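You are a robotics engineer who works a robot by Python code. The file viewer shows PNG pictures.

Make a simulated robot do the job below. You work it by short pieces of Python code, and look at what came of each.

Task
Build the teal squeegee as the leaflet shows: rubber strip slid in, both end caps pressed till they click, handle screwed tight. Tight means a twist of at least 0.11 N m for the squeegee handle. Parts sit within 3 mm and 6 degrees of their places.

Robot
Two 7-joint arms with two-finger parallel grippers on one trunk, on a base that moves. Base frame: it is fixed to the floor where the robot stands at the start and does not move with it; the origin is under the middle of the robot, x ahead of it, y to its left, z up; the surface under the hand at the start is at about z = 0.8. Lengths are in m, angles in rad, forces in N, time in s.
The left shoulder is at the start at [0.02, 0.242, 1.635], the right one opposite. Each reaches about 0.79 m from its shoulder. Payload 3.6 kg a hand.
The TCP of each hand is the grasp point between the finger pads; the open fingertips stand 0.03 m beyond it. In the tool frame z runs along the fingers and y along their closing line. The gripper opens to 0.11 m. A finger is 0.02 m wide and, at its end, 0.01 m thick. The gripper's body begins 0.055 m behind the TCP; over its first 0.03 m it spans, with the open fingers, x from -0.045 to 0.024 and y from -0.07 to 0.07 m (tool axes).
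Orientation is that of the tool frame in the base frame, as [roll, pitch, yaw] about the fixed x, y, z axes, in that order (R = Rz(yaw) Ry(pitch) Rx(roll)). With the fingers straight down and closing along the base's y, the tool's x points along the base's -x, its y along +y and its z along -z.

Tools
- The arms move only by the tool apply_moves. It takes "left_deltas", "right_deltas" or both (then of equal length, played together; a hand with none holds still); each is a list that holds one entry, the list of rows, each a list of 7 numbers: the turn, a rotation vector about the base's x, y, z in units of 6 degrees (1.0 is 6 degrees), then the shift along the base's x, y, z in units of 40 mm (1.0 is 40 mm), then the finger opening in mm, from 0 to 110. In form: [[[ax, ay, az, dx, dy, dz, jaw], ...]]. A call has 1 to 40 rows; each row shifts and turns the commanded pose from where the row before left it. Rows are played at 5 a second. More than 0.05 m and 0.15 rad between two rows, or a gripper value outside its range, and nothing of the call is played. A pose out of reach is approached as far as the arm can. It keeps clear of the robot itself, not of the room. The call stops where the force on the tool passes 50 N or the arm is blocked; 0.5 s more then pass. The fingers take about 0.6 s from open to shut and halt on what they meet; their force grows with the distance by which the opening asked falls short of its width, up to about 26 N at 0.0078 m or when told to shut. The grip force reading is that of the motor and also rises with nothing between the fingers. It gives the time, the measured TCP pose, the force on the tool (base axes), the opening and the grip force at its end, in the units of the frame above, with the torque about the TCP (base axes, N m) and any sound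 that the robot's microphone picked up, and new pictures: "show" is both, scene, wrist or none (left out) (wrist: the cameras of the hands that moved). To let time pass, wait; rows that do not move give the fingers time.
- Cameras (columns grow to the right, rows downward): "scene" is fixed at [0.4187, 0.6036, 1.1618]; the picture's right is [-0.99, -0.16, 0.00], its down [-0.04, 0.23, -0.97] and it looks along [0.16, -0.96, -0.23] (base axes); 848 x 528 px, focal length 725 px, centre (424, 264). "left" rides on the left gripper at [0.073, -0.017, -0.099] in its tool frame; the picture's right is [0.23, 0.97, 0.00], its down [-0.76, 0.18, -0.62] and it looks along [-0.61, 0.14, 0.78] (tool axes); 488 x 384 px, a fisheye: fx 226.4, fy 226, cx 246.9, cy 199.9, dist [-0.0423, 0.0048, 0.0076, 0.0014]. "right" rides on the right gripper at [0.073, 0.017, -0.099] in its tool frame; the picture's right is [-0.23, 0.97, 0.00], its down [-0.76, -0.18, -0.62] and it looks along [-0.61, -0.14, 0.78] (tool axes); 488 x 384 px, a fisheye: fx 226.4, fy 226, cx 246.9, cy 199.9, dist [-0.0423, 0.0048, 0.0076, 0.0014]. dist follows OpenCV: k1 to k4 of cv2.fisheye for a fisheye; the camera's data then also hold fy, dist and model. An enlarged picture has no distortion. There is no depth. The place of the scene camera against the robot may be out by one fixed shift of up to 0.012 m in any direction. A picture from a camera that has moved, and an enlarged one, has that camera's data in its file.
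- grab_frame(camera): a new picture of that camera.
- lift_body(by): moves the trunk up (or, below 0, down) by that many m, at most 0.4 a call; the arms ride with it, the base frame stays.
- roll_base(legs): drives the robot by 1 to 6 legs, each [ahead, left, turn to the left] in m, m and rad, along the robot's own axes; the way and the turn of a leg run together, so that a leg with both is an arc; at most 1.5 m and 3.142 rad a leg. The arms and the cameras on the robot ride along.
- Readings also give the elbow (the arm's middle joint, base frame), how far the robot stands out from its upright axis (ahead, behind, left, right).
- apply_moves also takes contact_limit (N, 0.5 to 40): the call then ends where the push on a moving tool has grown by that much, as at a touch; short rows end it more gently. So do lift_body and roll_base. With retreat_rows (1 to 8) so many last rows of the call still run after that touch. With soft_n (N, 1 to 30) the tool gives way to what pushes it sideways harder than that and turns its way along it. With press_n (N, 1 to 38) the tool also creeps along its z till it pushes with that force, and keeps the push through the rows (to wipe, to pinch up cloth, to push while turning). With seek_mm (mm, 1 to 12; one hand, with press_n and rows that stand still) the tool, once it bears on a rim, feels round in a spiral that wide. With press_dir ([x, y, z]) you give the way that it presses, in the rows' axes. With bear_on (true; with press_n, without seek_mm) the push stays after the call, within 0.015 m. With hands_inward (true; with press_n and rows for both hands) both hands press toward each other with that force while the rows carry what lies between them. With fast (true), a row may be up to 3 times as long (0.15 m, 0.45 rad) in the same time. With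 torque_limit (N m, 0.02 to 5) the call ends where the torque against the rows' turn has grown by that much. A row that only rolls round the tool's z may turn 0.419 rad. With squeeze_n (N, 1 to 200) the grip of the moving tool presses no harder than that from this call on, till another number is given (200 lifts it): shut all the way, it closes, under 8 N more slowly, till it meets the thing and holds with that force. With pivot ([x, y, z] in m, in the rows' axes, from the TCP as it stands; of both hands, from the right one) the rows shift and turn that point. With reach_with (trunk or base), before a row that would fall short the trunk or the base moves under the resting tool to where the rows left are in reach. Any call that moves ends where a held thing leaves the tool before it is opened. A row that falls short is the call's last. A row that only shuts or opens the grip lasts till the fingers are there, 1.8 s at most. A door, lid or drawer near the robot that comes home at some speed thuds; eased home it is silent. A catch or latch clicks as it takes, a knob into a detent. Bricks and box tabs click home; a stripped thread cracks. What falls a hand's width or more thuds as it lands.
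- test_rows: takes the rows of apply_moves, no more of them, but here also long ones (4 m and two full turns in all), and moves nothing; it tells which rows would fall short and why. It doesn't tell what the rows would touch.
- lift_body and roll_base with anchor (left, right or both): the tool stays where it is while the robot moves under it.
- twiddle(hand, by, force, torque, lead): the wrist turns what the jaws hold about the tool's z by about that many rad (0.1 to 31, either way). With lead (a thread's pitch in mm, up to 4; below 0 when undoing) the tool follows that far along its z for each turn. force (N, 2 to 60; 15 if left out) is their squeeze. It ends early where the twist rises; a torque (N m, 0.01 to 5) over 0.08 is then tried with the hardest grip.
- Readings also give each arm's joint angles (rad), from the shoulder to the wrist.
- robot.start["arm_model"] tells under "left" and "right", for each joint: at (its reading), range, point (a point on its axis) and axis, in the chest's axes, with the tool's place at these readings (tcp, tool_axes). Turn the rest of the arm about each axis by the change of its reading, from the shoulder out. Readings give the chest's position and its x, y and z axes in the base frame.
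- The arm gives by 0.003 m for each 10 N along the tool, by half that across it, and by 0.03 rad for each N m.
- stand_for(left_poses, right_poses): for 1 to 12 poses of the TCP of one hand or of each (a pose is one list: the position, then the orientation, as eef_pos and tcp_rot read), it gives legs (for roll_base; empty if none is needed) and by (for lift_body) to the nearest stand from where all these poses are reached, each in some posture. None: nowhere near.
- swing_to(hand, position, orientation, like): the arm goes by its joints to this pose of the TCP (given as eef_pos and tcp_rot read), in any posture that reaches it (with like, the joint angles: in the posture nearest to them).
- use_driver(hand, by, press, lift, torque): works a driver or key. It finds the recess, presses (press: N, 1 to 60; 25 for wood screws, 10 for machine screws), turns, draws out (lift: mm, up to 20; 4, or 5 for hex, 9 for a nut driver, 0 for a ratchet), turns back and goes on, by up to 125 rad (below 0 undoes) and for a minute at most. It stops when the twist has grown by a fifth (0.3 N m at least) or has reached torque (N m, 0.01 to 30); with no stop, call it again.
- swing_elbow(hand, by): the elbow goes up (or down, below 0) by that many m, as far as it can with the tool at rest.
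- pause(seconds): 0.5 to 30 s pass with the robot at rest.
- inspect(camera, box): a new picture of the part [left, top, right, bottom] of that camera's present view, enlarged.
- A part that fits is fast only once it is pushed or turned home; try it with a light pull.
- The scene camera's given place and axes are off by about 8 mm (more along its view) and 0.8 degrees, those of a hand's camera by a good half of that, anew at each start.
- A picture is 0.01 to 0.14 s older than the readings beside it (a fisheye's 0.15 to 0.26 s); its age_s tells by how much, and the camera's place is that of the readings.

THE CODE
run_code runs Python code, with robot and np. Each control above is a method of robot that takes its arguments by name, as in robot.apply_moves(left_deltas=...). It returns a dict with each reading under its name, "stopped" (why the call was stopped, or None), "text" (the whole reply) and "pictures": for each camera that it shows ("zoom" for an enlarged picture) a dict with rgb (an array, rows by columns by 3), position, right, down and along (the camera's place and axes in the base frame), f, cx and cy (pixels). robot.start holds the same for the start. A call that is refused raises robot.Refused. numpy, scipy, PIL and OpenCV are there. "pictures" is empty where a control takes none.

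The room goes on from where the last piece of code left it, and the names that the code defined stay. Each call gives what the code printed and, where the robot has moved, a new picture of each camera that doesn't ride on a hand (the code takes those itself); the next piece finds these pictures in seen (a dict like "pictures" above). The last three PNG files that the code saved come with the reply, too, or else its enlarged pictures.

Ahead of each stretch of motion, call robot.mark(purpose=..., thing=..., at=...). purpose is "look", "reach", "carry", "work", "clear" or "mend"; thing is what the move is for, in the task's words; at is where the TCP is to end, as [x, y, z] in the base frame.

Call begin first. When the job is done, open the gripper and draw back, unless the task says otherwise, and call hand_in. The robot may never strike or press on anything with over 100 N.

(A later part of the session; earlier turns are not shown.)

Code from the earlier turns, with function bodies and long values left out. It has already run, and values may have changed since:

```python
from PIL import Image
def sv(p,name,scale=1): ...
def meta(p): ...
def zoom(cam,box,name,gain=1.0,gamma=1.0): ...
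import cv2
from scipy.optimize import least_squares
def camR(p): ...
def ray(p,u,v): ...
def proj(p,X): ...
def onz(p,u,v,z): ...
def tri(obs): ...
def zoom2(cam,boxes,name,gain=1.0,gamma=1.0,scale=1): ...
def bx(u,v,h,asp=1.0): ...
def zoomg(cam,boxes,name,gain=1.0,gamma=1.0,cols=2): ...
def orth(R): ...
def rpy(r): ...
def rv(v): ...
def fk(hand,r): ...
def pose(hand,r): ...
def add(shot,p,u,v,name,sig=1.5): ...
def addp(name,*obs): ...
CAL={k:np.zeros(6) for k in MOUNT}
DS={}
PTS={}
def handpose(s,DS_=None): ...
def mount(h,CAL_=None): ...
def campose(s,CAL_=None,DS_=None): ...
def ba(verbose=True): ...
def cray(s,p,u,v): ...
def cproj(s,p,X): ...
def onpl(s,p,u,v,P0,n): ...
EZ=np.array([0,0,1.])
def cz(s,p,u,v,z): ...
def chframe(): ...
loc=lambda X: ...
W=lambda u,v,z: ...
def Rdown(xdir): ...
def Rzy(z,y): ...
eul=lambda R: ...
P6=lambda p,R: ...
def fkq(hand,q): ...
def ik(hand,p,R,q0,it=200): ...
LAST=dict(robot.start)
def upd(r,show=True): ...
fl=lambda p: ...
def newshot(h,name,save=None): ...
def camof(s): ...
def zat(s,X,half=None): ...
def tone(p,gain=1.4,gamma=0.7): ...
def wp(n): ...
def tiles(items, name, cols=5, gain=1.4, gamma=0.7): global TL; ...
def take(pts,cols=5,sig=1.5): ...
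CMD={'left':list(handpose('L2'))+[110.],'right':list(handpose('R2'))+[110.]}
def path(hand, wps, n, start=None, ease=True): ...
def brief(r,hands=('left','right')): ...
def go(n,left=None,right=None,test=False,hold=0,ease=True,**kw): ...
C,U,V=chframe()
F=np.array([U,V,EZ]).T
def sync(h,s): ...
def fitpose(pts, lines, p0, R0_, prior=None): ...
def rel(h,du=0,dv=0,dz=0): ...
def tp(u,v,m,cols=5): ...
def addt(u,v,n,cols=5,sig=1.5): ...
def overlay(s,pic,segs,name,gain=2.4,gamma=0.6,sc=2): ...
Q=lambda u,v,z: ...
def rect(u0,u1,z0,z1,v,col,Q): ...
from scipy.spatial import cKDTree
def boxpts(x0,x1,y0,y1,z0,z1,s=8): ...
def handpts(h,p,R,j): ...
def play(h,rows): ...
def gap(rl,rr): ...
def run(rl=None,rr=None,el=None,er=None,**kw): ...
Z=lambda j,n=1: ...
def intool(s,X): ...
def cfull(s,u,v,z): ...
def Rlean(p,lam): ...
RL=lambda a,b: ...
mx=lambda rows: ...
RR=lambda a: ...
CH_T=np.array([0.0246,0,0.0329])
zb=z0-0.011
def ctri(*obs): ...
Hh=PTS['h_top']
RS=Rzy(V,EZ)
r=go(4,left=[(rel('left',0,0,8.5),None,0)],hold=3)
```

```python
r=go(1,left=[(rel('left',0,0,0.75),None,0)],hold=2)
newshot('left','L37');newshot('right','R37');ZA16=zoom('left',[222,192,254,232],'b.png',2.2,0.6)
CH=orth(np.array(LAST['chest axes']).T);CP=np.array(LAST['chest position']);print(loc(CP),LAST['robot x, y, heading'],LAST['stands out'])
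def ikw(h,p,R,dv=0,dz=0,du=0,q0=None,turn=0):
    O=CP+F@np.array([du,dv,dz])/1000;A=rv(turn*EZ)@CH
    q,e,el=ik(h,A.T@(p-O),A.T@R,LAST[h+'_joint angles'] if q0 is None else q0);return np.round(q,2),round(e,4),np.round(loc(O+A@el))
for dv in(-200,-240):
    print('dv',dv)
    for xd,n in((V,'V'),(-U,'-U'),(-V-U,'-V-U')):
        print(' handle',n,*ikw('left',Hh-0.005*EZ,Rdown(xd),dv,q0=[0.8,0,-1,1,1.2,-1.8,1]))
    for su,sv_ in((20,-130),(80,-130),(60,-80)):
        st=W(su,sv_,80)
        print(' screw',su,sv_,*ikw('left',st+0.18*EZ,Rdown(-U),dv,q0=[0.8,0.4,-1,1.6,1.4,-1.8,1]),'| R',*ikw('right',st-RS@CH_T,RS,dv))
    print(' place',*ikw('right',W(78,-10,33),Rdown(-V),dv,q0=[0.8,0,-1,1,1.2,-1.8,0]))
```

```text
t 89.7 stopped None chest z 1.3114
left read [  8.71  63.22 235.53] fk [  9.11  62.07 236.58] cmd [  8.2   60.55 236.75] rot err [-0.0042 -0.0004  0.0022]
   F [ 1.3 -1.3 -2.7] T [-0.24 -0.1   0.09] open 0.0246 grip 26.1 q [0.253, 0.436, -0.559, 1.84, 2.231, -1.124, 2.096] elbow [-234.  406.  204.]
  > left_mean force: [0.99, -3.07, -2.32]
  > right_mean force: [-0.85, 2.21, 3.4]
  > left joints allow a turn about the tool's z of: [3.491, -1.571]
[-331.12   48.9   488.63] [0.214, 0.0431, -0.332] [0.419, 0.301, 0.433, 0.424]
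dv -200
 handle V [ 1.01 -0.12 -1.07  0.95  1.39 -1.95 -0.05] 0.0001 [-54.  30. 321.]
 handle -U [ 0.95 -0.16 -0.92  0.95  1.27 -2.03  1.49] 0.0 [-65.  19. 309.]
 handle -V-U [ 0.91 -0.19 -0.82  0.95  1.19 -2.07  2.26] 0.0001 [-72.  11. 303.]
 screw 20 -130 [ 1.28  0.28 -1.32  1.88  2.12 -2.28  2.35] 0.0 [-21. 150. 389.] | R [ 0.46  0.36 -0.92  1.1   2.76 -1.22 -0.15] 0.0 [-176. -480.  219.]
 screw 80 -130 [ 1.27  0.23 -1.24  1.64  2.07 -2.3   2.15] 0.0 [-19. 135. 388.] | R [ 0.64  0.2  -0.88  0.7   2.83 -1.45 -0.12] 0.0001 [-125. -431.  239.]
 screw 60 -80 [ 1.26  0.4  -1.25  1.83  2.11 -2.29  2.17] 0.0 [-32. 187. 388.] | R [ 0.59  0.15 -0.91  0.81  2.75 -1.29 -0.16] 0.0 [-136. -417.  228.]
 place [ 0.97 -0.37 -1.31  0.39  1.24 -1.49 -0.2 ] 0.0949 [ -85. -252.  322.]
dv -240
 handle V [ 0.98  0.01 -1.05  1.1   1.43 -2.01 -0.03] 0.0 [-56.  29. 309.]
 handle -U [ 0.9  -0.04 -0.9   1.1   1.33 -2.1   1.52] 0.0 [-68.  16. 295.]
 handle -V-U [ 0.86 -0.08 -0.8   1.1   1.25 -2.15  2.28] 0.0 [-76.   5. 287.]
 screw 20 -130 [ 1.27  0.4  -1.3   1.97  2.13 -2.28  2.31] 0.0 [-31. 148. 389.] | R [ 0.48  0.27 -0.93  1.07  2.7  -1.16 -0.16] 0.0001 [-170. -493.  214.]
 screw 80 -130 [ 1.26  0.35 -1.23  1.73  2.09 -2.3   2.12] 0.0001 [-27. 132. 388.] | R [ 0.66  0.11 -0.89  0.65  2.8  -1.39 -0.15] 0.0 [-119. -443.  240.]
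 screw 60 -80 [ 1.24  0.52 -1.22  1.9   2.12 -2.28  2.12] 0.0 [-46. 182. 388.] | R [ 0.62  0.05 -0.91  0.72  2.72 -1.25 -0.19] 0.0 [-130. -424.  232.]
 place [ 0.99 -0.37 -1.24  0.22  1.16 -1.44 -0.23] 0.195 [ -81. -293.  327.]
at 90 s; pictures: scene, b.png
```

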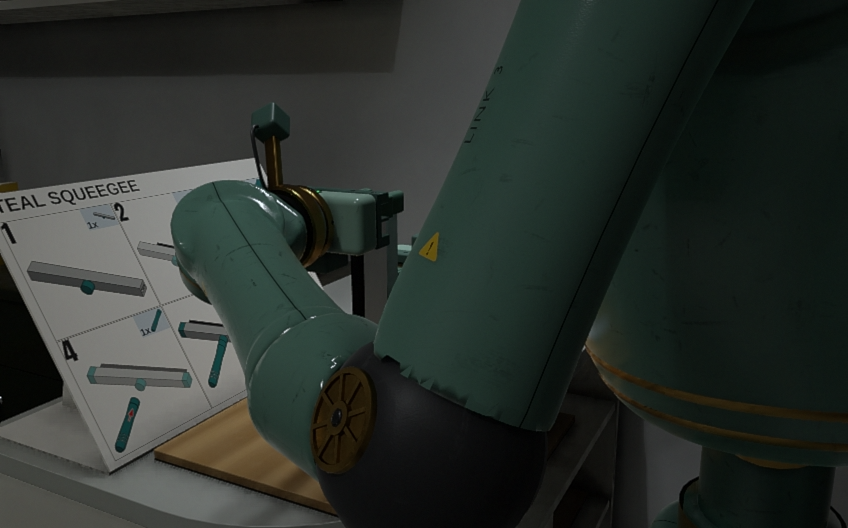

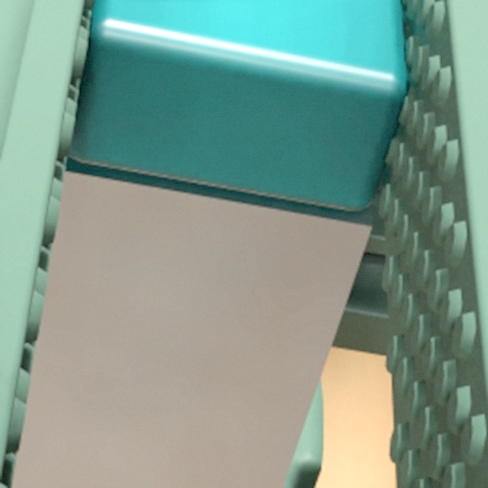

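```python
ST=W(20,-20,74)
RS=Rzy(V,EZ);LS=Rzy(-V,-EZ)
offR=F@np.array([0.002,0.0005,-0.001]);offL=F@np.array([-0.0008,-0.0016,0.0])
pR1=ST-RS@CH_T;p0=handpose('R37')[0]
wR=[]
for a in (0.0,0.2,0.4,0.6,0.8,1.0):
    q=p0+(pR1-p0)*a;th=a*np.pi/2
    q[2]=max(zb+0.012+0.149*np.cos(th)+0.02*np.sin(th),0) if a<0.5 else {0.6:zb+0.122,0.8:zb+0.098,1.0:pR1[2]}[a]
    wR.append((q+offR,rv(th*V)@RR(1),0))
print(np.round(F.T@wR[-1][1],2),np.round(F.T@RS,2))
pL1=ST-LS@np.array([-0.025,0,0.033])
wL=[(rel('left',0,26,0),None,38),(W(0,70,160),rv(-0.8*V)@RL(1,1),40),(pL1+0.024*V+offL,LS,40)]
rl,el=path('left',wL,21,start=CMD['left'][:2]+[38]);rl=Z(38)+rl
rr,er=path('right',wR,17);rr=Z(0,5)+rr
print(gap(rl,rr),mx(rl),mx(rr))
chp=np.vstack([boxpts(-100,149,-13,13,22,44),boxpts(-84,133,-33,-13,32,34),boxpts(14,36,13,43,22,44)])
print('chan-left gap',[round(1000*cKDTree(handpts('left',*a)).query(b[0]+chp@b[1].T)[0].min()) for a,b in zip(play('left',rl),play('right',rr))])
print('lowest',[round(1000*((b[0]+chp@b[1].T)[:,2].min()-zb)) for b in play('right',rr)])
t=robot.test_rows(left_deltas=[rl],right_deltas=[rr])['text'];print(t)
w2=[(pR1-0.04*V,None,40),(W(90,-130,175),rv(np.pi/4*U)@Rdown(-U),40),(Hh+0.045*EZ,Rdown(-U),40),(Hh,Rdown(-U),40),(Hh+0.06*EZ,Rdown(-U),40),(ST+0.195*EZ,Rdown(-U),40)]
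rr2,_=path('right',w2,18,start=er)
print(robot.test_rows(left_deltas=[rl+Z(40,18)],right_deltas=[rr+rr2])['text'])
```

```text
[[-1. -0. -0.]
 [-0. -0.  1.]
 [-0.  1. -0.]] [[-1.  0. -0.]
 [ 0.  0.  1.]
 [ 0.  1.  0.]]
[81, 81, 83, 82, 77, 58, 47, 36, 28, 27, 26, 27, 28, 30, 33, 35, 35, 36, 37, 39, 41, 43] (np.float64(0.107), np.float64(0.014)) (np.float64(0.121), np.float64(0.012))
chan-left gap [3, 3, 5, 5, 4, 2, 3, 3, 6, 7, 9, 11, 12, 13, 13, 13, 14, 13, 14, 14, 14, 15]
lowest [-2, -2, -2, -2, -2, 10, 10, 10, 12, 14, 14, 15, 16, 15, 16, 18, 20, 25, 33, 40, 46, 52]
every row is in reach
every row is in reach
at 90 s; pictures: scene
```

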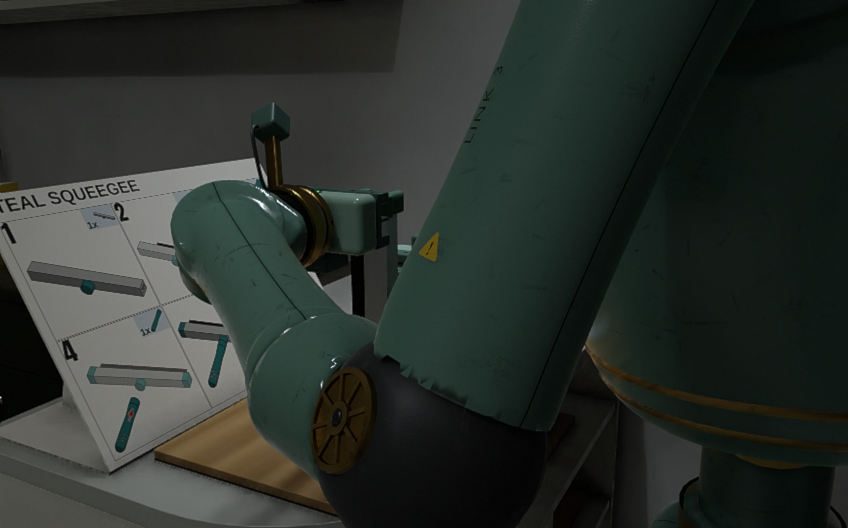

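```python
rl0,e0=path('left',[(rel('left',0,30,0),None,38)],3,start=CMD['left'][:2]+[38],ease=False)
rl,el=path('left',[(W(0,72,160),rv(-0.8*V)@RL(1,1),40),(pL1+0.022*V+offL,LS,40)],17,start=e0);rl=Z(38)+rl0+rl
rr,er=path('right',wR,17);rr=Z(0,4)+rr
g=[round(1000*cKDTree(handpts('left',*a)).query(b[0]+chp@b[1].T)[0].min()) for a,b in zip(play('left',rl),play('right',rr))];print(g,mx(rl))
if min(g[4:])>=9:
    robot.mark(purpose='carry',thing='squeegee channel',at=fl(pR1))
    r=run(rl,rr,el,er)
    newshot('right','R38');ZC6=zoom('right',[185,30,335,230],'a.png',1.6,0.6)
    newshot('left','L38','l.png');ZD1=zoom('left',[150,30,310,240],'b.png',1.6,0.6)
    p,R=handpose('R38');print('channel in left tool',intool('L38',p+R@CH_T),handpose('L38')[1].T@R)
```

```text
[3, 3, 3, 9, 7, 7, 9, 13, 15, 17, 19, 19, 19, 19, 18, 17, 16, 15, 13, 13, 13] (np.float64(0.124), np.float64(0.013))
at 90 s; pictures: none, as the robot has not moved
```

```python
robot.mark(purpose='carry',thing='squeegee channel',at=fl(pR1))
r=run(rl,rr,el,er)
newshot('right','R38');ZC6=zoom('right',[185,30,335,230],'a.png',1.6,0.6)
newshot('left','L38','l.png');ZD1=zoom('left',[150,30,310,240],'b.png',1.6,0.6)
p,R=handpose('R38');print('channel in left tool',intool('L38',p+R@CH_T),handpose('L38')[1].T@R)
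```

```text
t 94.6 stopped None chest z 1.3109
left read [-3.88 33.5  74.03] fk [-4.39 34.37 74.66] cmd [-5.8 33.4 74. ] rot err [-0.0012  0.0042 -0.0018]
   F [-0.2  0.2 -0.1] T [0.03 0.02 0.01] open 0.0377 grip 0.1 q [0.113, 0.012, -0.25, 1.26, 2.136, -1.602, 0.211] elbow [-269.  287.  176.]
right read [ 44.85 -51.9   73.03] fk [ 45.35 -53.02  73.46] cmd [ 46.6 -52.4  73. ] rot err [-0.0014 -0.0011 -0.0024]
   F [ 0.5 -0.  -0.5] T [-0.07 -0.02  0.04] open 0.0256 grip 25.9 q [0.319, 0.351, -0.469, 1.058, 2.604, -1.628, 0.091] elbow [-208. -287.  207.]
  > left joints allow a turn about the tool's z of: [0.873, -3.316]
  > right joints allow a turn about the tool's z of: [2.967, -3.491]
channel in left tool [-25.16   0.94  53.79] [[ 1.      0.0056 -0.0016]
 [ 0.0056 -1.      0.0012]
 [-0.0016 -0.0012 -1.    ]]
at 95 s; pictures: scene, a.png, l.png, b.png
```

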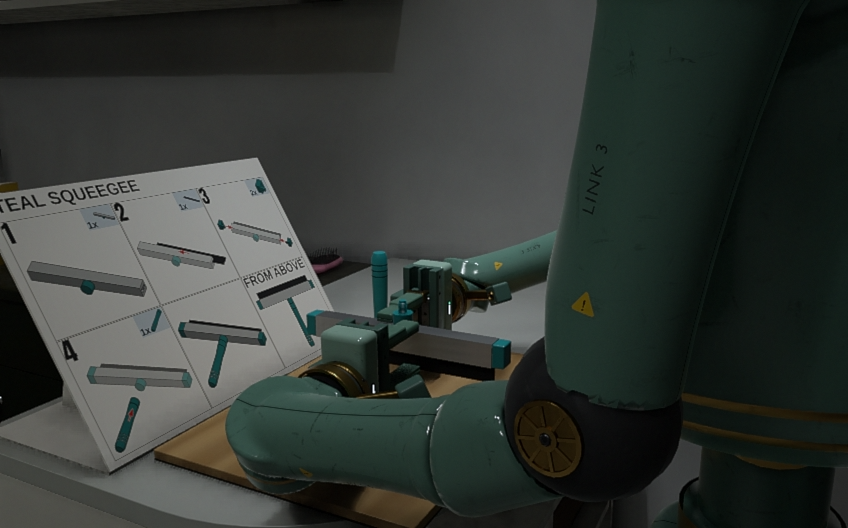

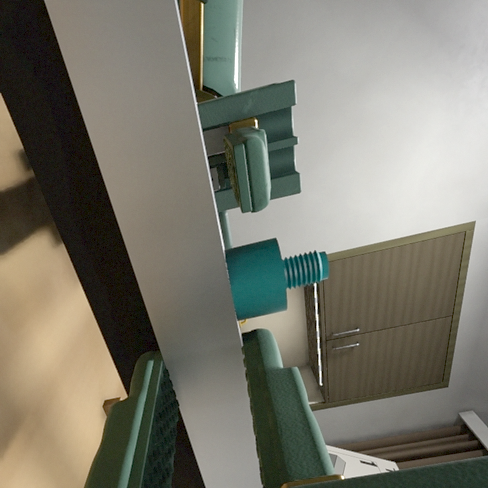

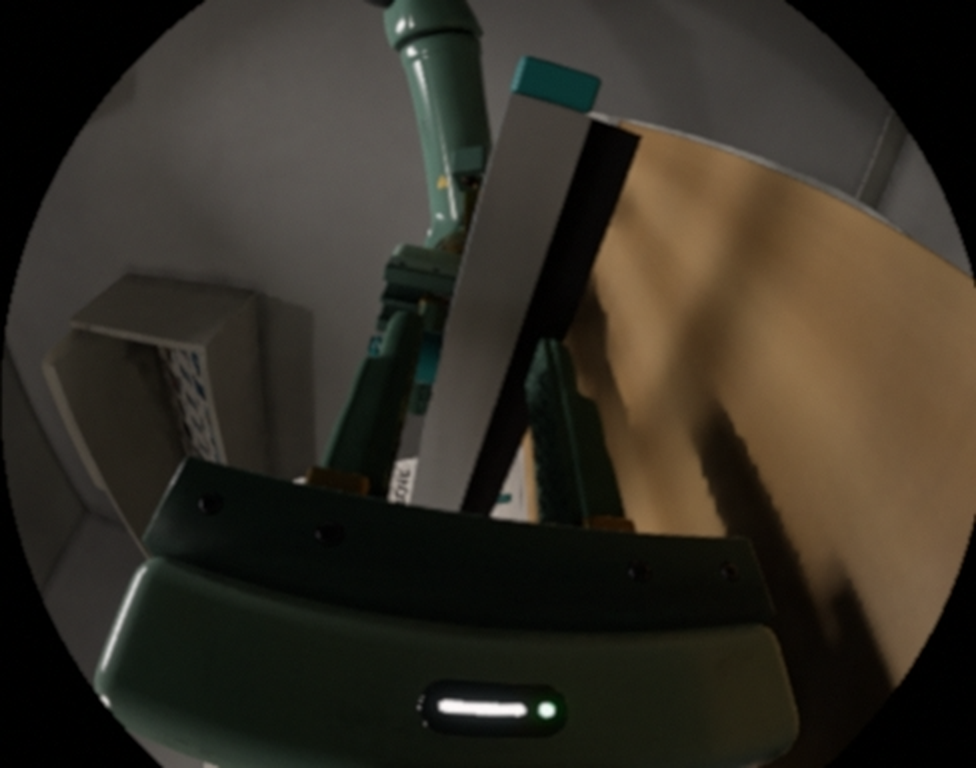

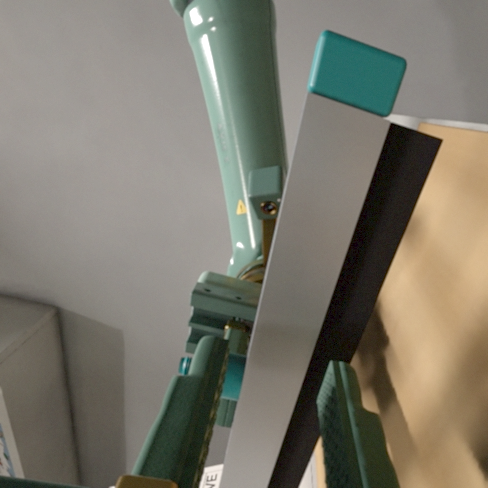

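```python
p,R=handpose('L38')
def tplane(s,pic,u,v,zt_):
    p,R=handpose(s);return intool(s,onpl(s,pic,u,v,p+R@[0,0,zt_/1000],R[:,2]))
e=[tplane('L38',ZD1,u,v,42.8) for u,v in [(308,93),(390,121),(222,487),(269,487)]];print(e)
yc=np.mean([a[1] for a in e]);print(yc)
robot.mark(purpose='reach',thing='squeegee channel',at=fl(pL1))
r=go(4,left=[(rel('left',0,-20.8,-(yc+0.94)/2),None,36)],contact_limit=5)
newshot('left','L39');ZD2=zoom('left',[150,30,310,240],'b.png',1.6,0.6)
ZS39=zoom('scene',[360,280,460,350],'a.png',3,0.6)
newshot('right','R39');ZC7=zoom('right',[185,30,335,230],'c.png',1.6,0.6)
p,R=handpose('R39');print('channel in left tool',intool('L39',p+R@CH_T))
```

```text
[array([84.67, -9.02, 42.8 ]), array([84.02, 16.02, 42.8 ]), array([-89.05, -12.25,  42.8 ]), array([-83.14,  13.15,  42.8 ])]
1.975
t 96.4 stopped None chest z 1.3109
left read [-3.76 14.68 73.33] fk [-4.08 13.62 72.6 ] cmd [-5.8  12.6  72.54] rot err [-0.0004  0.0086  0.0003]
   F [-0.3 -0.2  0.3] T [ 0.02 -0.    0.01] open 0.0348 grip 0.2 q [0.124, -0.028, -0.265, 1.229, 2.096, -1.569, 0.19] elbow [-266.  274.  179.]
  > left joints allow a turn about the tool's z of: [0.524, -3.316]
channel in left tool [-24.78  -1.    35.12]
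at 96 s; pictures: scene, b.png, a.png, c.png
```

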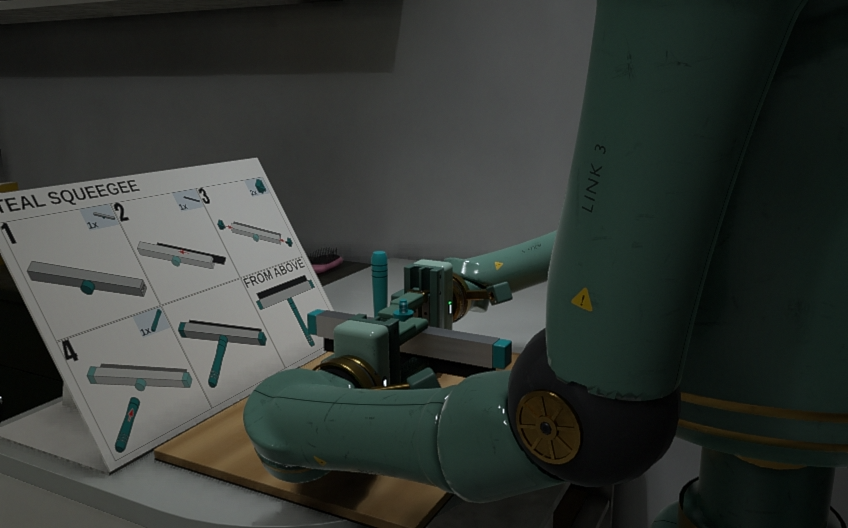

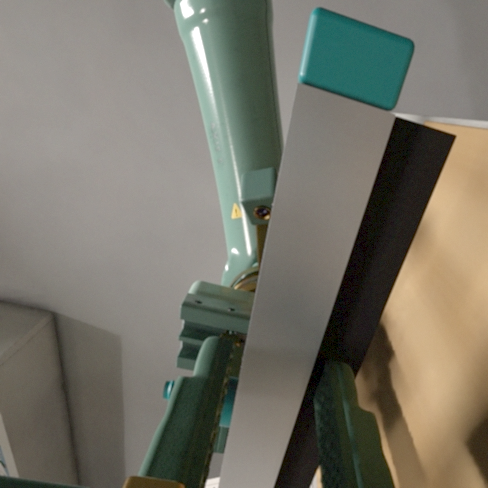

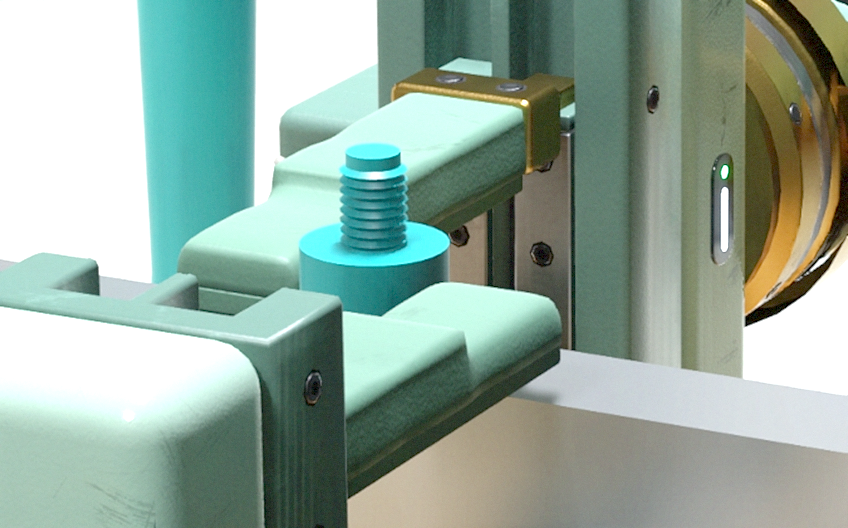

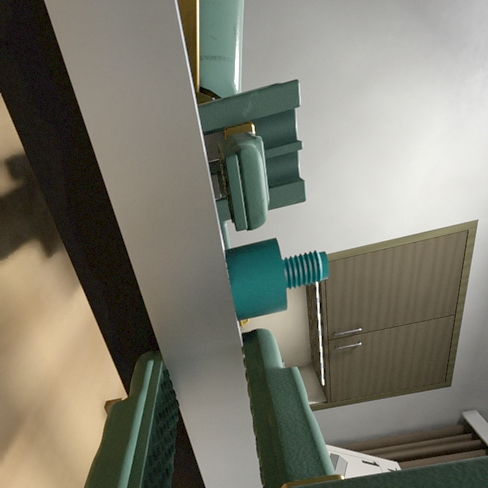

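```python
def edges_y(s,pic,x,zt_,ys):
    # subpixel edge positions (tool y, mm) along a line at tool x, in plane z
    p,R=handpose(s);g=np.array(pic['rgb']).astype(np.float32).mean(2);out=[]
    for y0 in ys:
        yy=np.arange(y0-4,y0+4,0.02);prof=np.zeros(len(yy))
        for dx in np.arange(-2,2.1,0.5):
            uv=np.array([cproj(s,pic,p+R@np.array([x+dx,y,zt_])/1000) for y in (yy[0],yy[len(yy)//2],yy[-1])])
            t=np.linspace(0,2,len(yy));u=np.polyval(np.polyfit([0,1,2],uv[:,0],2),t);v=np.polyval(np.polyfit([0,1,2],uv[:,1],2),t)
            prof+=cv2.remap(g,(u-0.5).astype('f4')[None],(v-0.5).astype('f4')[None],cv2.INTER_LINEAR)[0]
        from scipy.ndimage import gaussian_filter1d
        d=np.abs(gaussian_filter1d(prof,8,order=1));out.append(round(yy[20+d[20:-20].argmax()],2))
    return out
p,R=handpose('L39')
for x in (75,45,20):
    pic=zat('L39',p+R@[x/1000,0,0.024],40);e=edges_y('L39',pic,x,24,(-12.5,13));w=e[1]-e[0];zt_=-99+123*26/w;print(x,e,round(w,2),'face z',round(zt_,1),'yc',round(-13.6+(np.mean(e)+13.6)*26/w,2))
p,R=handpose('R39')
for x in (75,45):
    pic=zat('R39',p+R@[x/1000,0,0.022],40);e=edges_y('R39',pic,x,22,(-13,13));w=e[1]-e[0];print('R',x,e,round(w,2),'face z',round(-99+121*26/w,1))
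ZD3=zat('L39',p+R@[0.0245,0.043,0.033],25);Image.fromarray(tone(ZD3,2,0.6)).save('a.png')
ZC8=zat('R39',p+R@[0.0245,0.04,0.033],25);Image.fromarray(tone(ZC8,2,0.6)).save('b.png')
```

```text
75 [np.float64(-12.68), np.float64(12.98)] 25.66 face z 25.6 yc 0.33
45 [np.float64(-13.3), np.float64(12.64)] 25.94 face z 24.3 yc -0.3
20 [np.float64(-13.58), np.float64(12.34)] 25.92 face z 24.4 yc -0.58
R 75 [np.float64(-13.38), np.float64(13.14)] 26.52 face z 19.6
R 45 [np.float64(-13.3), np.float64(13.14)] 26.44 face z 20.0
at 96 s; pictures: a.png, b.png
```

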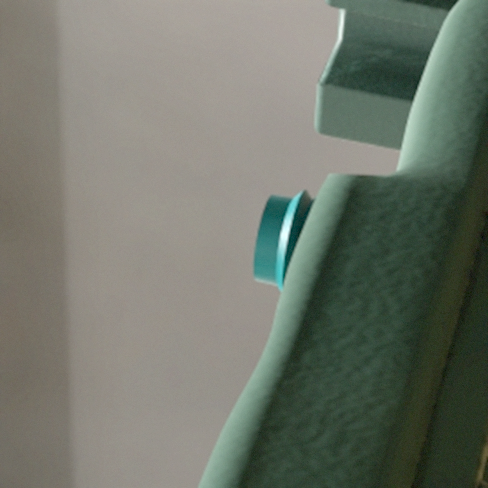

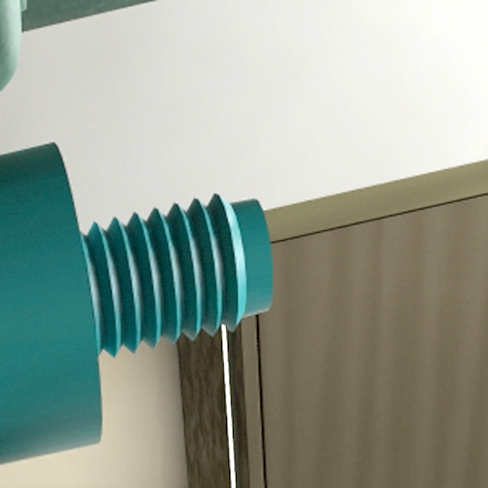

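```python
add('S',ZS39,373,151,'stud39');add('L39',ZD3,261.5,237,'stud39',2);add('R39',ZC8,263,255.5,'stud39',2)
add('S',ZS39,560,362,('L39',(0.01,-0.0174,0.03)),3);add('S',ZS39,198,307,('R39',(-0.007,0.0128,0.03)),30)
ba(False);print(DS['L39'],DS['R39'],intool('L39',PTS['stud39']),intool('R39',PTS['stud39']))
dz=float(np.clip(intool('L39',PTS['stud39'])[2]-33,1.5,3.5));print(dz)
r=go(2,left=[(rel('left',0,-dz,0.8),rv(-0.012*V)@CMD['left'][1],34)],ease=False)
r=go(1,left=[(None,None,0)],squeeze_n=30)
brief(r,['right'])
newshot('left','L40');ZD4=zoom('left',[150,30,310,240],'b.png',1.6,0.6)
ZS40=zoom('scene',[360,280,460,350],'a.png',2,0.6)
p,R=handpose('L40')
for x in (75,45,20):
    pic=zat('L40',p+R@[x/1000,0,0.022],40);e=edges_y('L40',pic,x,22,(-13,13));w=e[1]-e[0];print(x,e,round(w,2),'face z',round(-99+121*26/w,1))
```

```text
rms 0.4264731958528238
[ 0.     -0.0004 -0.0004  0.0001  0.     -0.    ] [-0.0005  0.0005 -0.0003 -0.0001 -0.      0.    ] [-23.16 -43.65  35.4 ] [24.98 42.63 31.98]
2.3999999999999986
t 97.1 stopped None chest z 1.3109
left read [-4.42 12.33 72.73] fk [-4.44 12.27 73.33] cmd [-5.8  10.2  73.34] rot err [-0.0015  0.0052  0.0002]
   F [-0.3 -0.5 -0.9] T [ 0.    0.   -0.03] open 0.0348 grip 0.1 q [0.122, -0.031, -0.265, 1.232, 2.093, -1.567, 0.176] elbow [-265.  273.  179.]
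  > left joints allow a turn about the tool's z of: [0.524, -3.316]
t 97.6 stopped None chest z 1.3109
left read [-4.07 12.24 72.53] fk [-3.65 12.62 73.14] cmd [-5.8  10.2  73.34] rot err [-0.0016  0.0053  0.0008]
   F [-1.5 -0.1 -0.1] T [ 0.02 -0.02  0.01] open 0.0252 grip 25.8 q [0.124, -0.031, -0.264, 1.229, 2.094, -1.567, 0.175] elbow [-264.  271.  176.]
  > left_mean force: [-0.52, 0.22, -0.16]
  > right_mean force: [0.51, -0.26, -1.9]
  > left joints allow a turn about the tool's z of: [0.524, -3.316]
t 97.6 stopped None chest z 1.3109
right read [ 44.83 -54.24  73.43] fk [ 45.23 -53.66  73.68] cmd [ 46.6 -52.4  73. ] rot err [-0.0017 -0.0036 -0.0024]
   F [ 0.7 -0.7 -2.2] T [-0.05 -0.04 -0.01] open 0.0256 grip 25.8 q [0.318, 0.353, -0.469, 1.061, 2.604, -1.627, 0.089] elbow [-211. -289.  206.]
  > left_mean force: [-0.52, 0.22, -0.16]
  > right_mean force: [0.51, -0.26, -1.9]
  > left joints allow a turn about the tool's z of: [0.524, -3.316]
75 [np.float64(-13.12), np.float64(12.48)] 25.6 face z 23.9
45 [np.float64(-16.52), np.float64(12.6)] 29.12 face z 9.0
20 [np.float64(-13.1), np.float64(12.64)] 25.74 face z 23.2
at 98 s; pictures: scene, b.png, a.png
```

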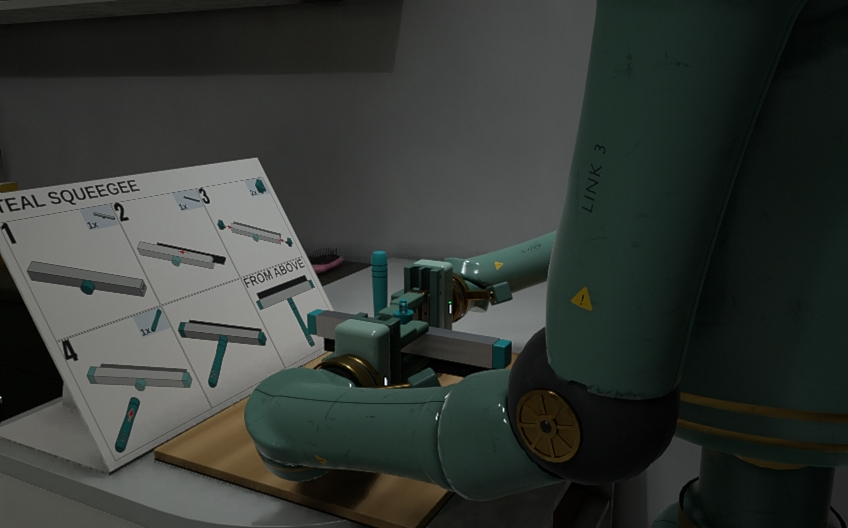

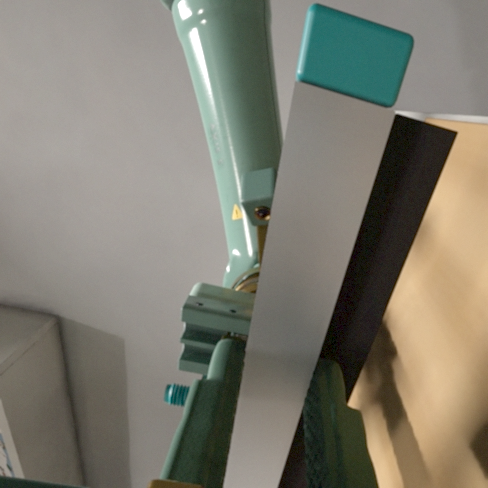

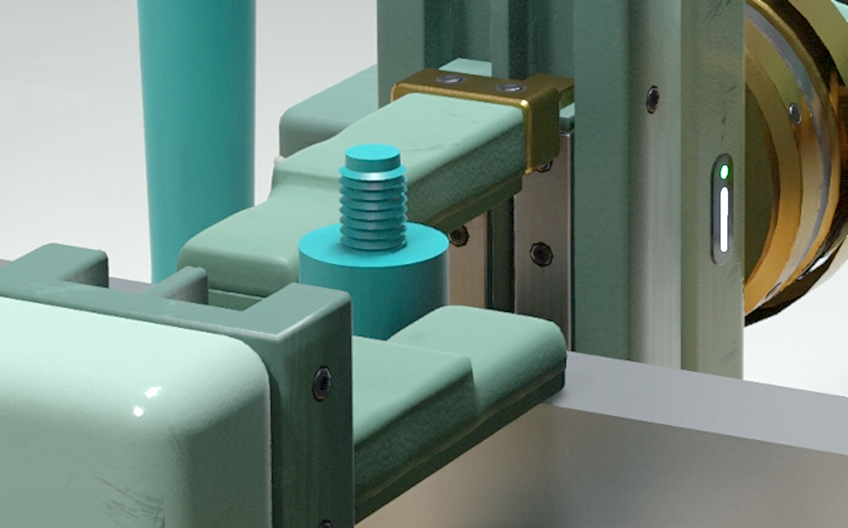

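```python
RH=lambda a,b: rv(np.pi/2*(1-a)*U)@rv(np.radians(b)*EZ)@Rdown(-U)
Hh=PTS['h_top'];offR=F@np.array([0.0015,0.001,-0.0005])
rr0,e0=path('right',[(rel('right',0,-22,0),None,38)],2,start=CMD['right'][:2]+[38],ease=False)
rr,er=path('right',[(W(60,-105,140),RH(0.3,30),40),(W(105,-150,190),RH(0.7,90),40),(Hh+0.045*EZ+offR,RH(1,135),40)],25,start=e0);rr=Z(38)+rr0+rr
pl=play('right',rr)
hp=np.array([Hh-EZ*d for d in np.arange(0,0.135,0.005)])
print(mx(rr),'handle gap',[round(1000*cKDTree(handpts('right',*a)).query(hp)[0].min())-11 for a in pl])
print('lowest',[round(1000*(handpts('right',*a)[:,2].min()-zb)) for a in pl])
rr2,_=path('right',[(Hh-0.018*EZ,None,40),(Hh+0.05*EZ,RH(1,150),40),(W(90,-110,245),RH(1,210),40),(W(20,-20,250),RH(1,270),40),(W(20,-20,222),RH(1,270),40)],12,start=er)
t=robot.test_rows(right_deltas=[rr+rr2])['text'];print(t)
t1=robot.test_rows(right_deltas=[rr])['text']
if t1.startswith('every') and mx(rr)[0]<0.149:
    robot.mark(purpose='reach',thing='squeegee handle',at=fl(Hh-0.018*EZ))
    r=run(None,rr,None,er)
    newshot('left','L41');ZD5=zoom('left',[150,30,310,240],'b.png',1.6,0.6)
    newshot('right','R41');ZH1=zoom('right',[190,80,310,220],'a.png',2,0.6)
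    ZS41=zoom('scene',[295,285,525,385],'c.png',2,0.7)
```

```text
(np.float64(0.152), np.float64(0.011)) handle gap [45, 43, 42, 40, 36, 33, 28, 24, 20, 19, 20, 13, 20, 29, 38, 46, 44, 41, 39, 38, 34, 30, 25, 22, 19, 17, 15, 12]
lowest [15, 15, 15, 21, 29, 39, 50, 64, 78, 93, 102, 111, 120, 130, 140, 149, 157, 164, 169, 169, 167, 165, 163, 160, 157, 154, 152, 150]
every row is in reach
at 98 s; pictures: scene
```

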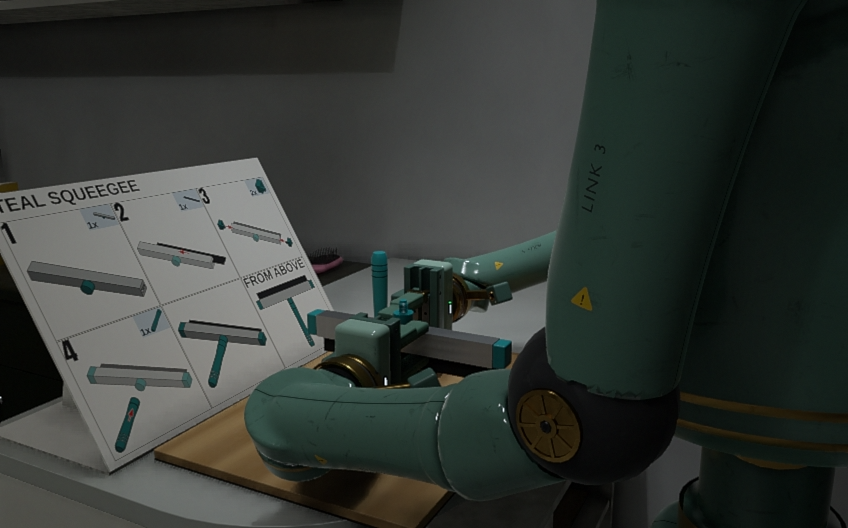

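```python
rr,er=path('right',[(W(46,-105,145),RH(0.3,28),40),(W(98,-150,192),RH(0.7,90),40),(Hh+0.045*EZ+offR,RH(1,135),40)],27,start=e0);rr=Z(38)+rr0+rr
pl=play('right',rr)
print(mx(rr),'handle gap',[round(1000*cKDTree(handpts('right',*a)).query(hp)[0].min())-11 for a in pl])
t1=robot.test_rows(right_deltas=[rr])['text']
if t1.startswith('every') and mx(rr)[0]<0.149:
    robot.mark(purpose='reach',thing='squeegee handle',at=fl(Hh-0.018*EZ))
    r=run(None,rr,None,er)
    newshot('left','L41');ZD5=zoom('left',[150,30,310,240],'b.png',1.6,0.6)
    newshot('right','R41');ZH1=zoom('right',[190,80,310,220],'a.png',2,0.6)
    ZS41=zoom('scene',[295,235,525,385],'c.png',2,0.7)
```

```text
(np.float64(0.143), np.float64(0.011)) handle gap [45, 43, 42, 40, 38, 36, 33, 31, 30, 29, 34, 32, 30, 35, 42, 49, 55, 51, 46, 42, 40, 38, 34, 29, 24, 21, 18, 17, 15, 12]
t 104.2 stopped None chest z 1.3112
left read [-3.9  11.14 71.93] fk [-3.26 12.49 72.91] cmd [-5.8  10.2  73.34] rot err [ 0.001   0.0054 -0.0006]
   F [0.3 0.4 0.1] T [ 0.04  0.01 -0.01] open 0.0252 grip 26.4 q [0.126, -0.031, -0.265, 1.227, 2.091, -1.567, 0.175] elbow [-264.  271.  176.]
right read [ 145.58 -179.92  168.73] fk [ 145.59 -179.95  168.86] cmd [ 146.31 -179.19  168.05] rot err [0.0024 0.001  0.0044]
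   F [ 0.  -0.4 -0.3] T [0.02 0.02 0.02] open 0.0385 grip 0.0 q [0.836, 0.511, -0.73, 1.527, 1.712, -2.323, -0.881] elbow [ -97. -326.  303.]
  > right joints allow a turn about the tool's z of: [3.84, -2.094]
at 104 s; pictures: scene, b.png, a.png, c.png
```

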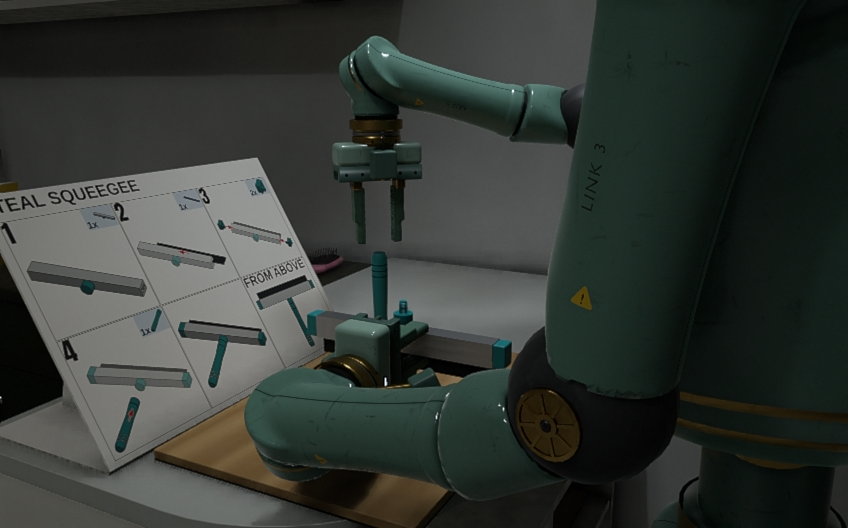

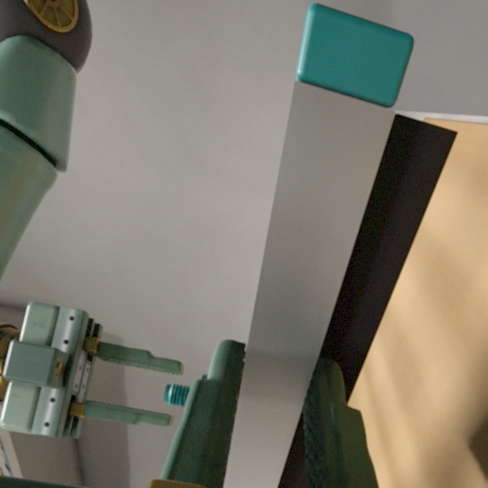

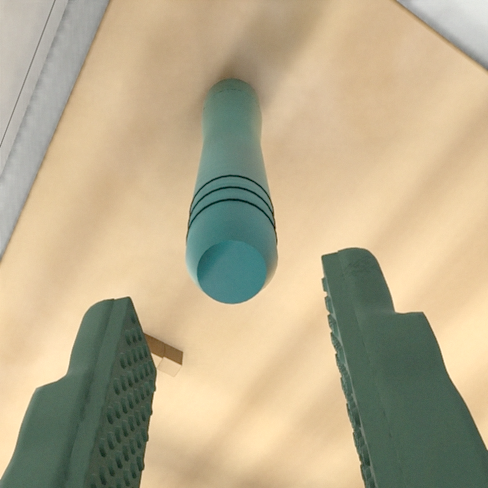

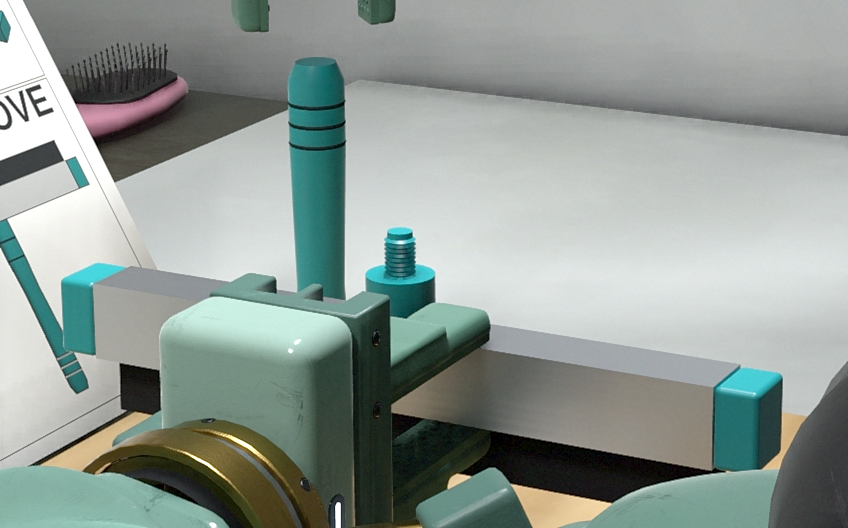

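```python
add('R41',ZH1,232,271.5,'h_top',1)
add('S',ZS41,268,31,('R41',(-0.01,-0.01925,0.03)),3)
ba(False);Hh=PTS['h_top'];print(DS['R41'],intool('R41',Hh),loc(Hh))
p,R=handpose('R41');print(F.T@R)
r=go(6,right=[(CMD['right'][0]+(Hh-0.018*EZ)-p,None,36)])
newshot('right','R42');ZH2=zoom('right',[205,150,305,250],'a.png',2,0.6)
ZS42=zoom('scene',[340,225,420,300],'c.png',2.5,0.7)
print(intool('R42',Hh),F.T@handpose('R42')[1])
```

```text
rms 0.44598096593701253
[-0.0012  0.0015  0.0006  0.0001  0.0001 -0.    ] [ 2.12  0.07 46.71] [ 145.64 -180.53  122.98]
[[ 0.7105 -0.7037 -0.0013]
 [-0.7037 -0.7105  0.0026]
 [-0.0028 -0.001  -1.    ]]
t 105.8 stopped None chest z 1.3113
right read [ 146.98 -180.91  103.23] fk [ 147.35 -181.38  104.33] cmd [ 147.71 -180.61  103.33] rot err [0.002  0.0022 0.0034]
   F [-0.2  0.3 -0.3] T [0.01 0.01 0.01] open 0.0353 grip 0.1 q [0.733, 0.442, -0.688, 1.395, 1.456, -2.124, -1.107] elbow [-111. -310.  275.]
  > right joints allow a turn about the tool's z of: [4.712, -1.92]
[ -2.32   0.51 -18.72] [[ 0.7098 -0.7044 -0.0026]
 [-0.7044 -0.7098  0.0025]
 [-0.0036  0.     -1.    ]]
at 106 s; pictures: scene, a.png, c.png
```

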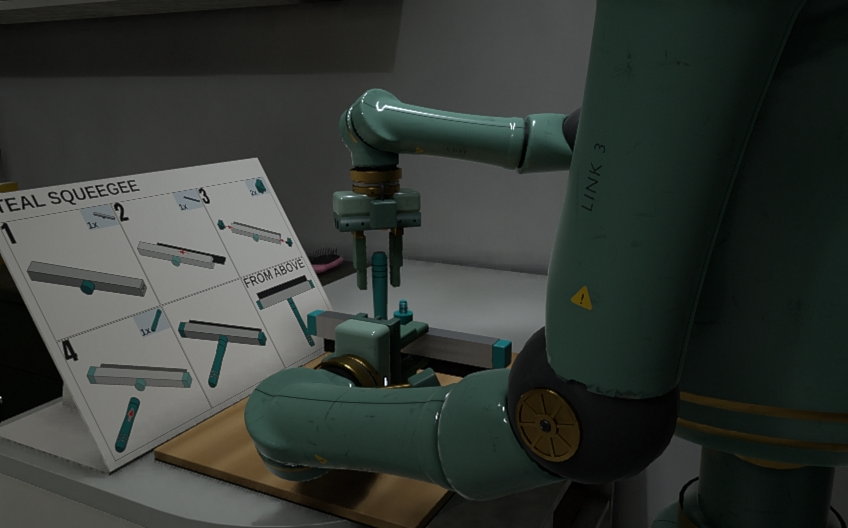

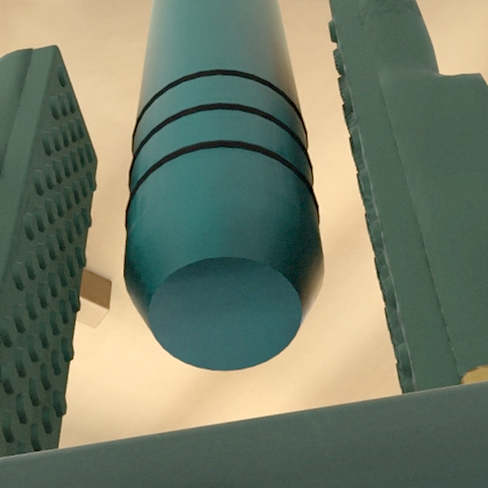

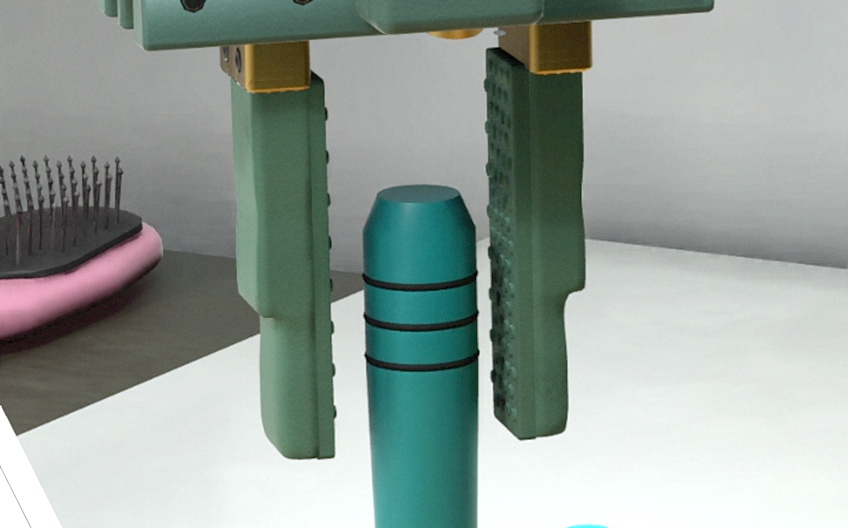

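```python
def circ(s,pic,uvs,zt_):
    P=np.array([tplane(s,pic,u,v,zt_)[:2] for u,v in uvs]);sol=least_squares(lambda c:np.linalg.norm(P-c[:2],axis=1)-c[2],[0,0,9]);return np.round(sol.x,2)
top=[(220,257),(226,371),(149,317),(302,305)]
for zt_ in(-17,-18,-19): print(zt_,circ('R42',ZH2,top,zt_))
c=circ('R42',ZH2,top,-18);p,R=handpose('R42');q=cproj('R42',ZH2,p+R@np.array([c[0],c[1],-18])/1000)
add('R42',ZH2,*q,'h_top',1)
add('S',ZS42,335,458,('R42',(-0.01,-0.01765,0.03)),1.5);add('S',ZS42,519,439,('R42',(-0.01,0.01765,0.03)),1.5);add('S',ZS42,418,194,'h_top',1)
ba(False);Hh=PTS['h_top'];print(DS['R42'],DS['R41'],intool('R42',Hh),CAL['right'])
p,R=handpose('R42')
ZH3=zat('R42',Hh-0.13*EZ,25);Image.fromarray(tone(ZH3,2,0.6)).save('a.png')
ring=lambda c0,rad,col,A=U,B=V:[(c0+rad*(np.cos(a)*A+np.sin(a)*B),c0+rad*(np.cos(a+0.15)*A+np.sin(a+0.15)*B),col) for a in np.arange(0,6.28,0.3)]
overlay('R42',ZH3,ring(Hh-0.135*EZ,0.011,'red'),'a.png',2)
```

```text
-17 [-2.29  1.17  7.93]
-18 [-1.41  1.34  7.83]
-19 [-0.53  1.51  7.73]
rms 0.4986249205857601
  big S ('R42', (-0.01, -0.01765, 0.03)) [ 2.9983 -0.8928]
  big S ('R42', (-0.01, 0.01765, 0.03)) [-2.1721  0.6763]
[ 0.0001  0.0013  0.0004 -0.0001  0.     -0.    ] [-0.0013  0.0013  0.0005  0.0001  0.0001 -0.    ] [ -1.12   1.38 -18.48] [-0.0031 -0.0022  0.0003 -0.006   0.0109 -0.006 ]
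at 106 s; pictures: a.png
```

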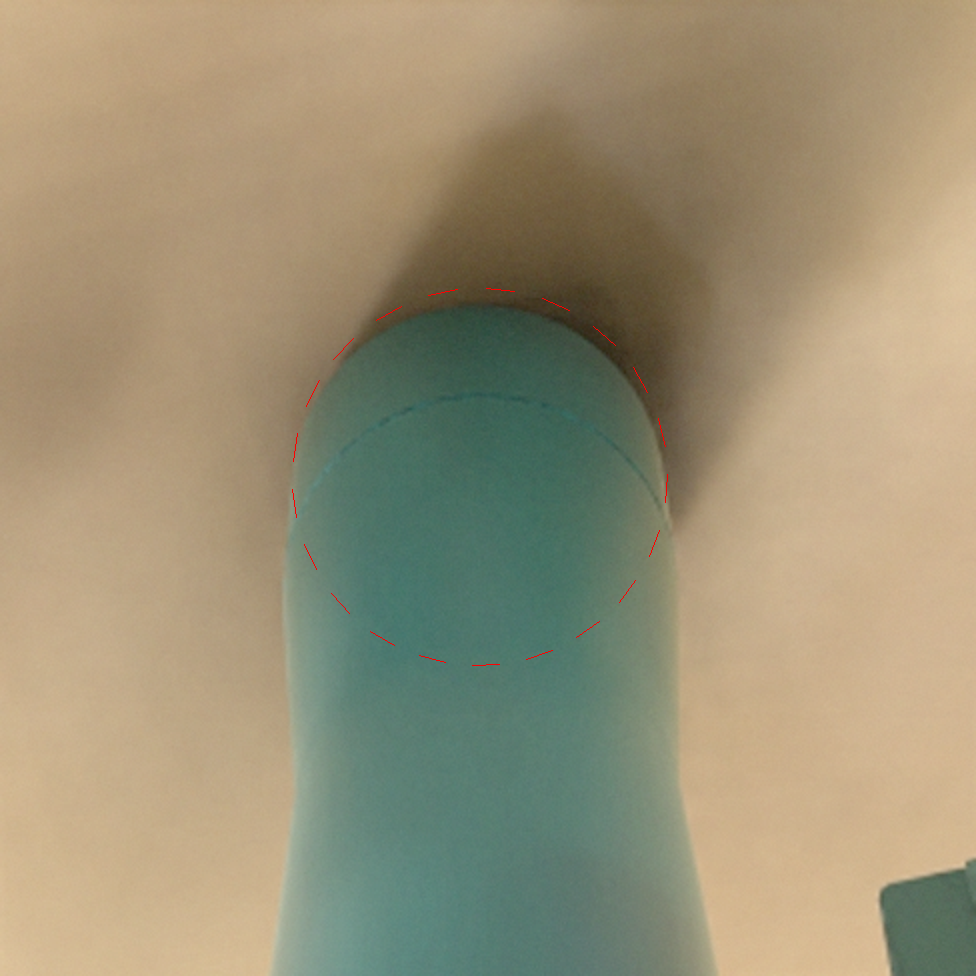

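```python
p,R=handpose('R42')
r=go(2,right=[(CMD['right'][0]+R@[-0.0014,0.0012,0],None,30)],ease=False)
r=go(1,right=[(None,None,0)],squeeze_n=22)
newshot('right','R43');ZH4=zoom('right',[205,150,305,250],'a.png',2,0.6)
p,R=handpose('R43');ZH5=zat('R43',p+R@[0,0,0.112],25)
overlay('R43',ZH5,ring(p+R@[0,0,0.1165],0.011,'red',R[:,0],R[:,1]),'b.png',2)
overlay('R43',ZH4,ring(p+R@[0,0,-0.0185],0.0078,'red',R[:,0],R[:,1]),'a.png',2)
```

```text
t 106.5 stopped None chest z 1.3113
right read [ 145.43 -180.71  104.13] fk [ 146.22 -180.8   104.25] cmd [ 145.87 -180.47  103.33] rot err [0.0021 0.0022 0.0027]
   F [ 0.4 -0.4 -0.4] T [ 0.01 -0.05  0.01] open 0.0323 grip 0.1 q [0.73, 0.443, -0.688, 1.401, 1.457, -2.126, -1.101] elbow [-111. -310.  274.]
  > right joints allow a turn about the tool's z of: [4.712, -1.92]
t 107.2 stopped None chest z 1.3113
right read [ 144.72 -179.58  104.63] fk [ 144.76 -180.42  104.26] cmd [ 145.87 -180.47  103.33] rot err [0.0044 0.0042 0.0038]
   F [-1.   0.3  1.9] T [0.04 0.   0.09] open 0.0207 grip 20.8 q [0.728, 0.445, -0.688, 1.405, 1.463, -2.128, -1.1] elbow [-111. -310.  274.]
  > left_mean force: [0.05, -0.01, -0.21]
  > right_mean force: [0.01, 0.26, 0.61]
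  > right joints allow a turn about the tool's z of: [4.712, -1.92]
at 107 s; pictures: scene, b.png, a.png
```

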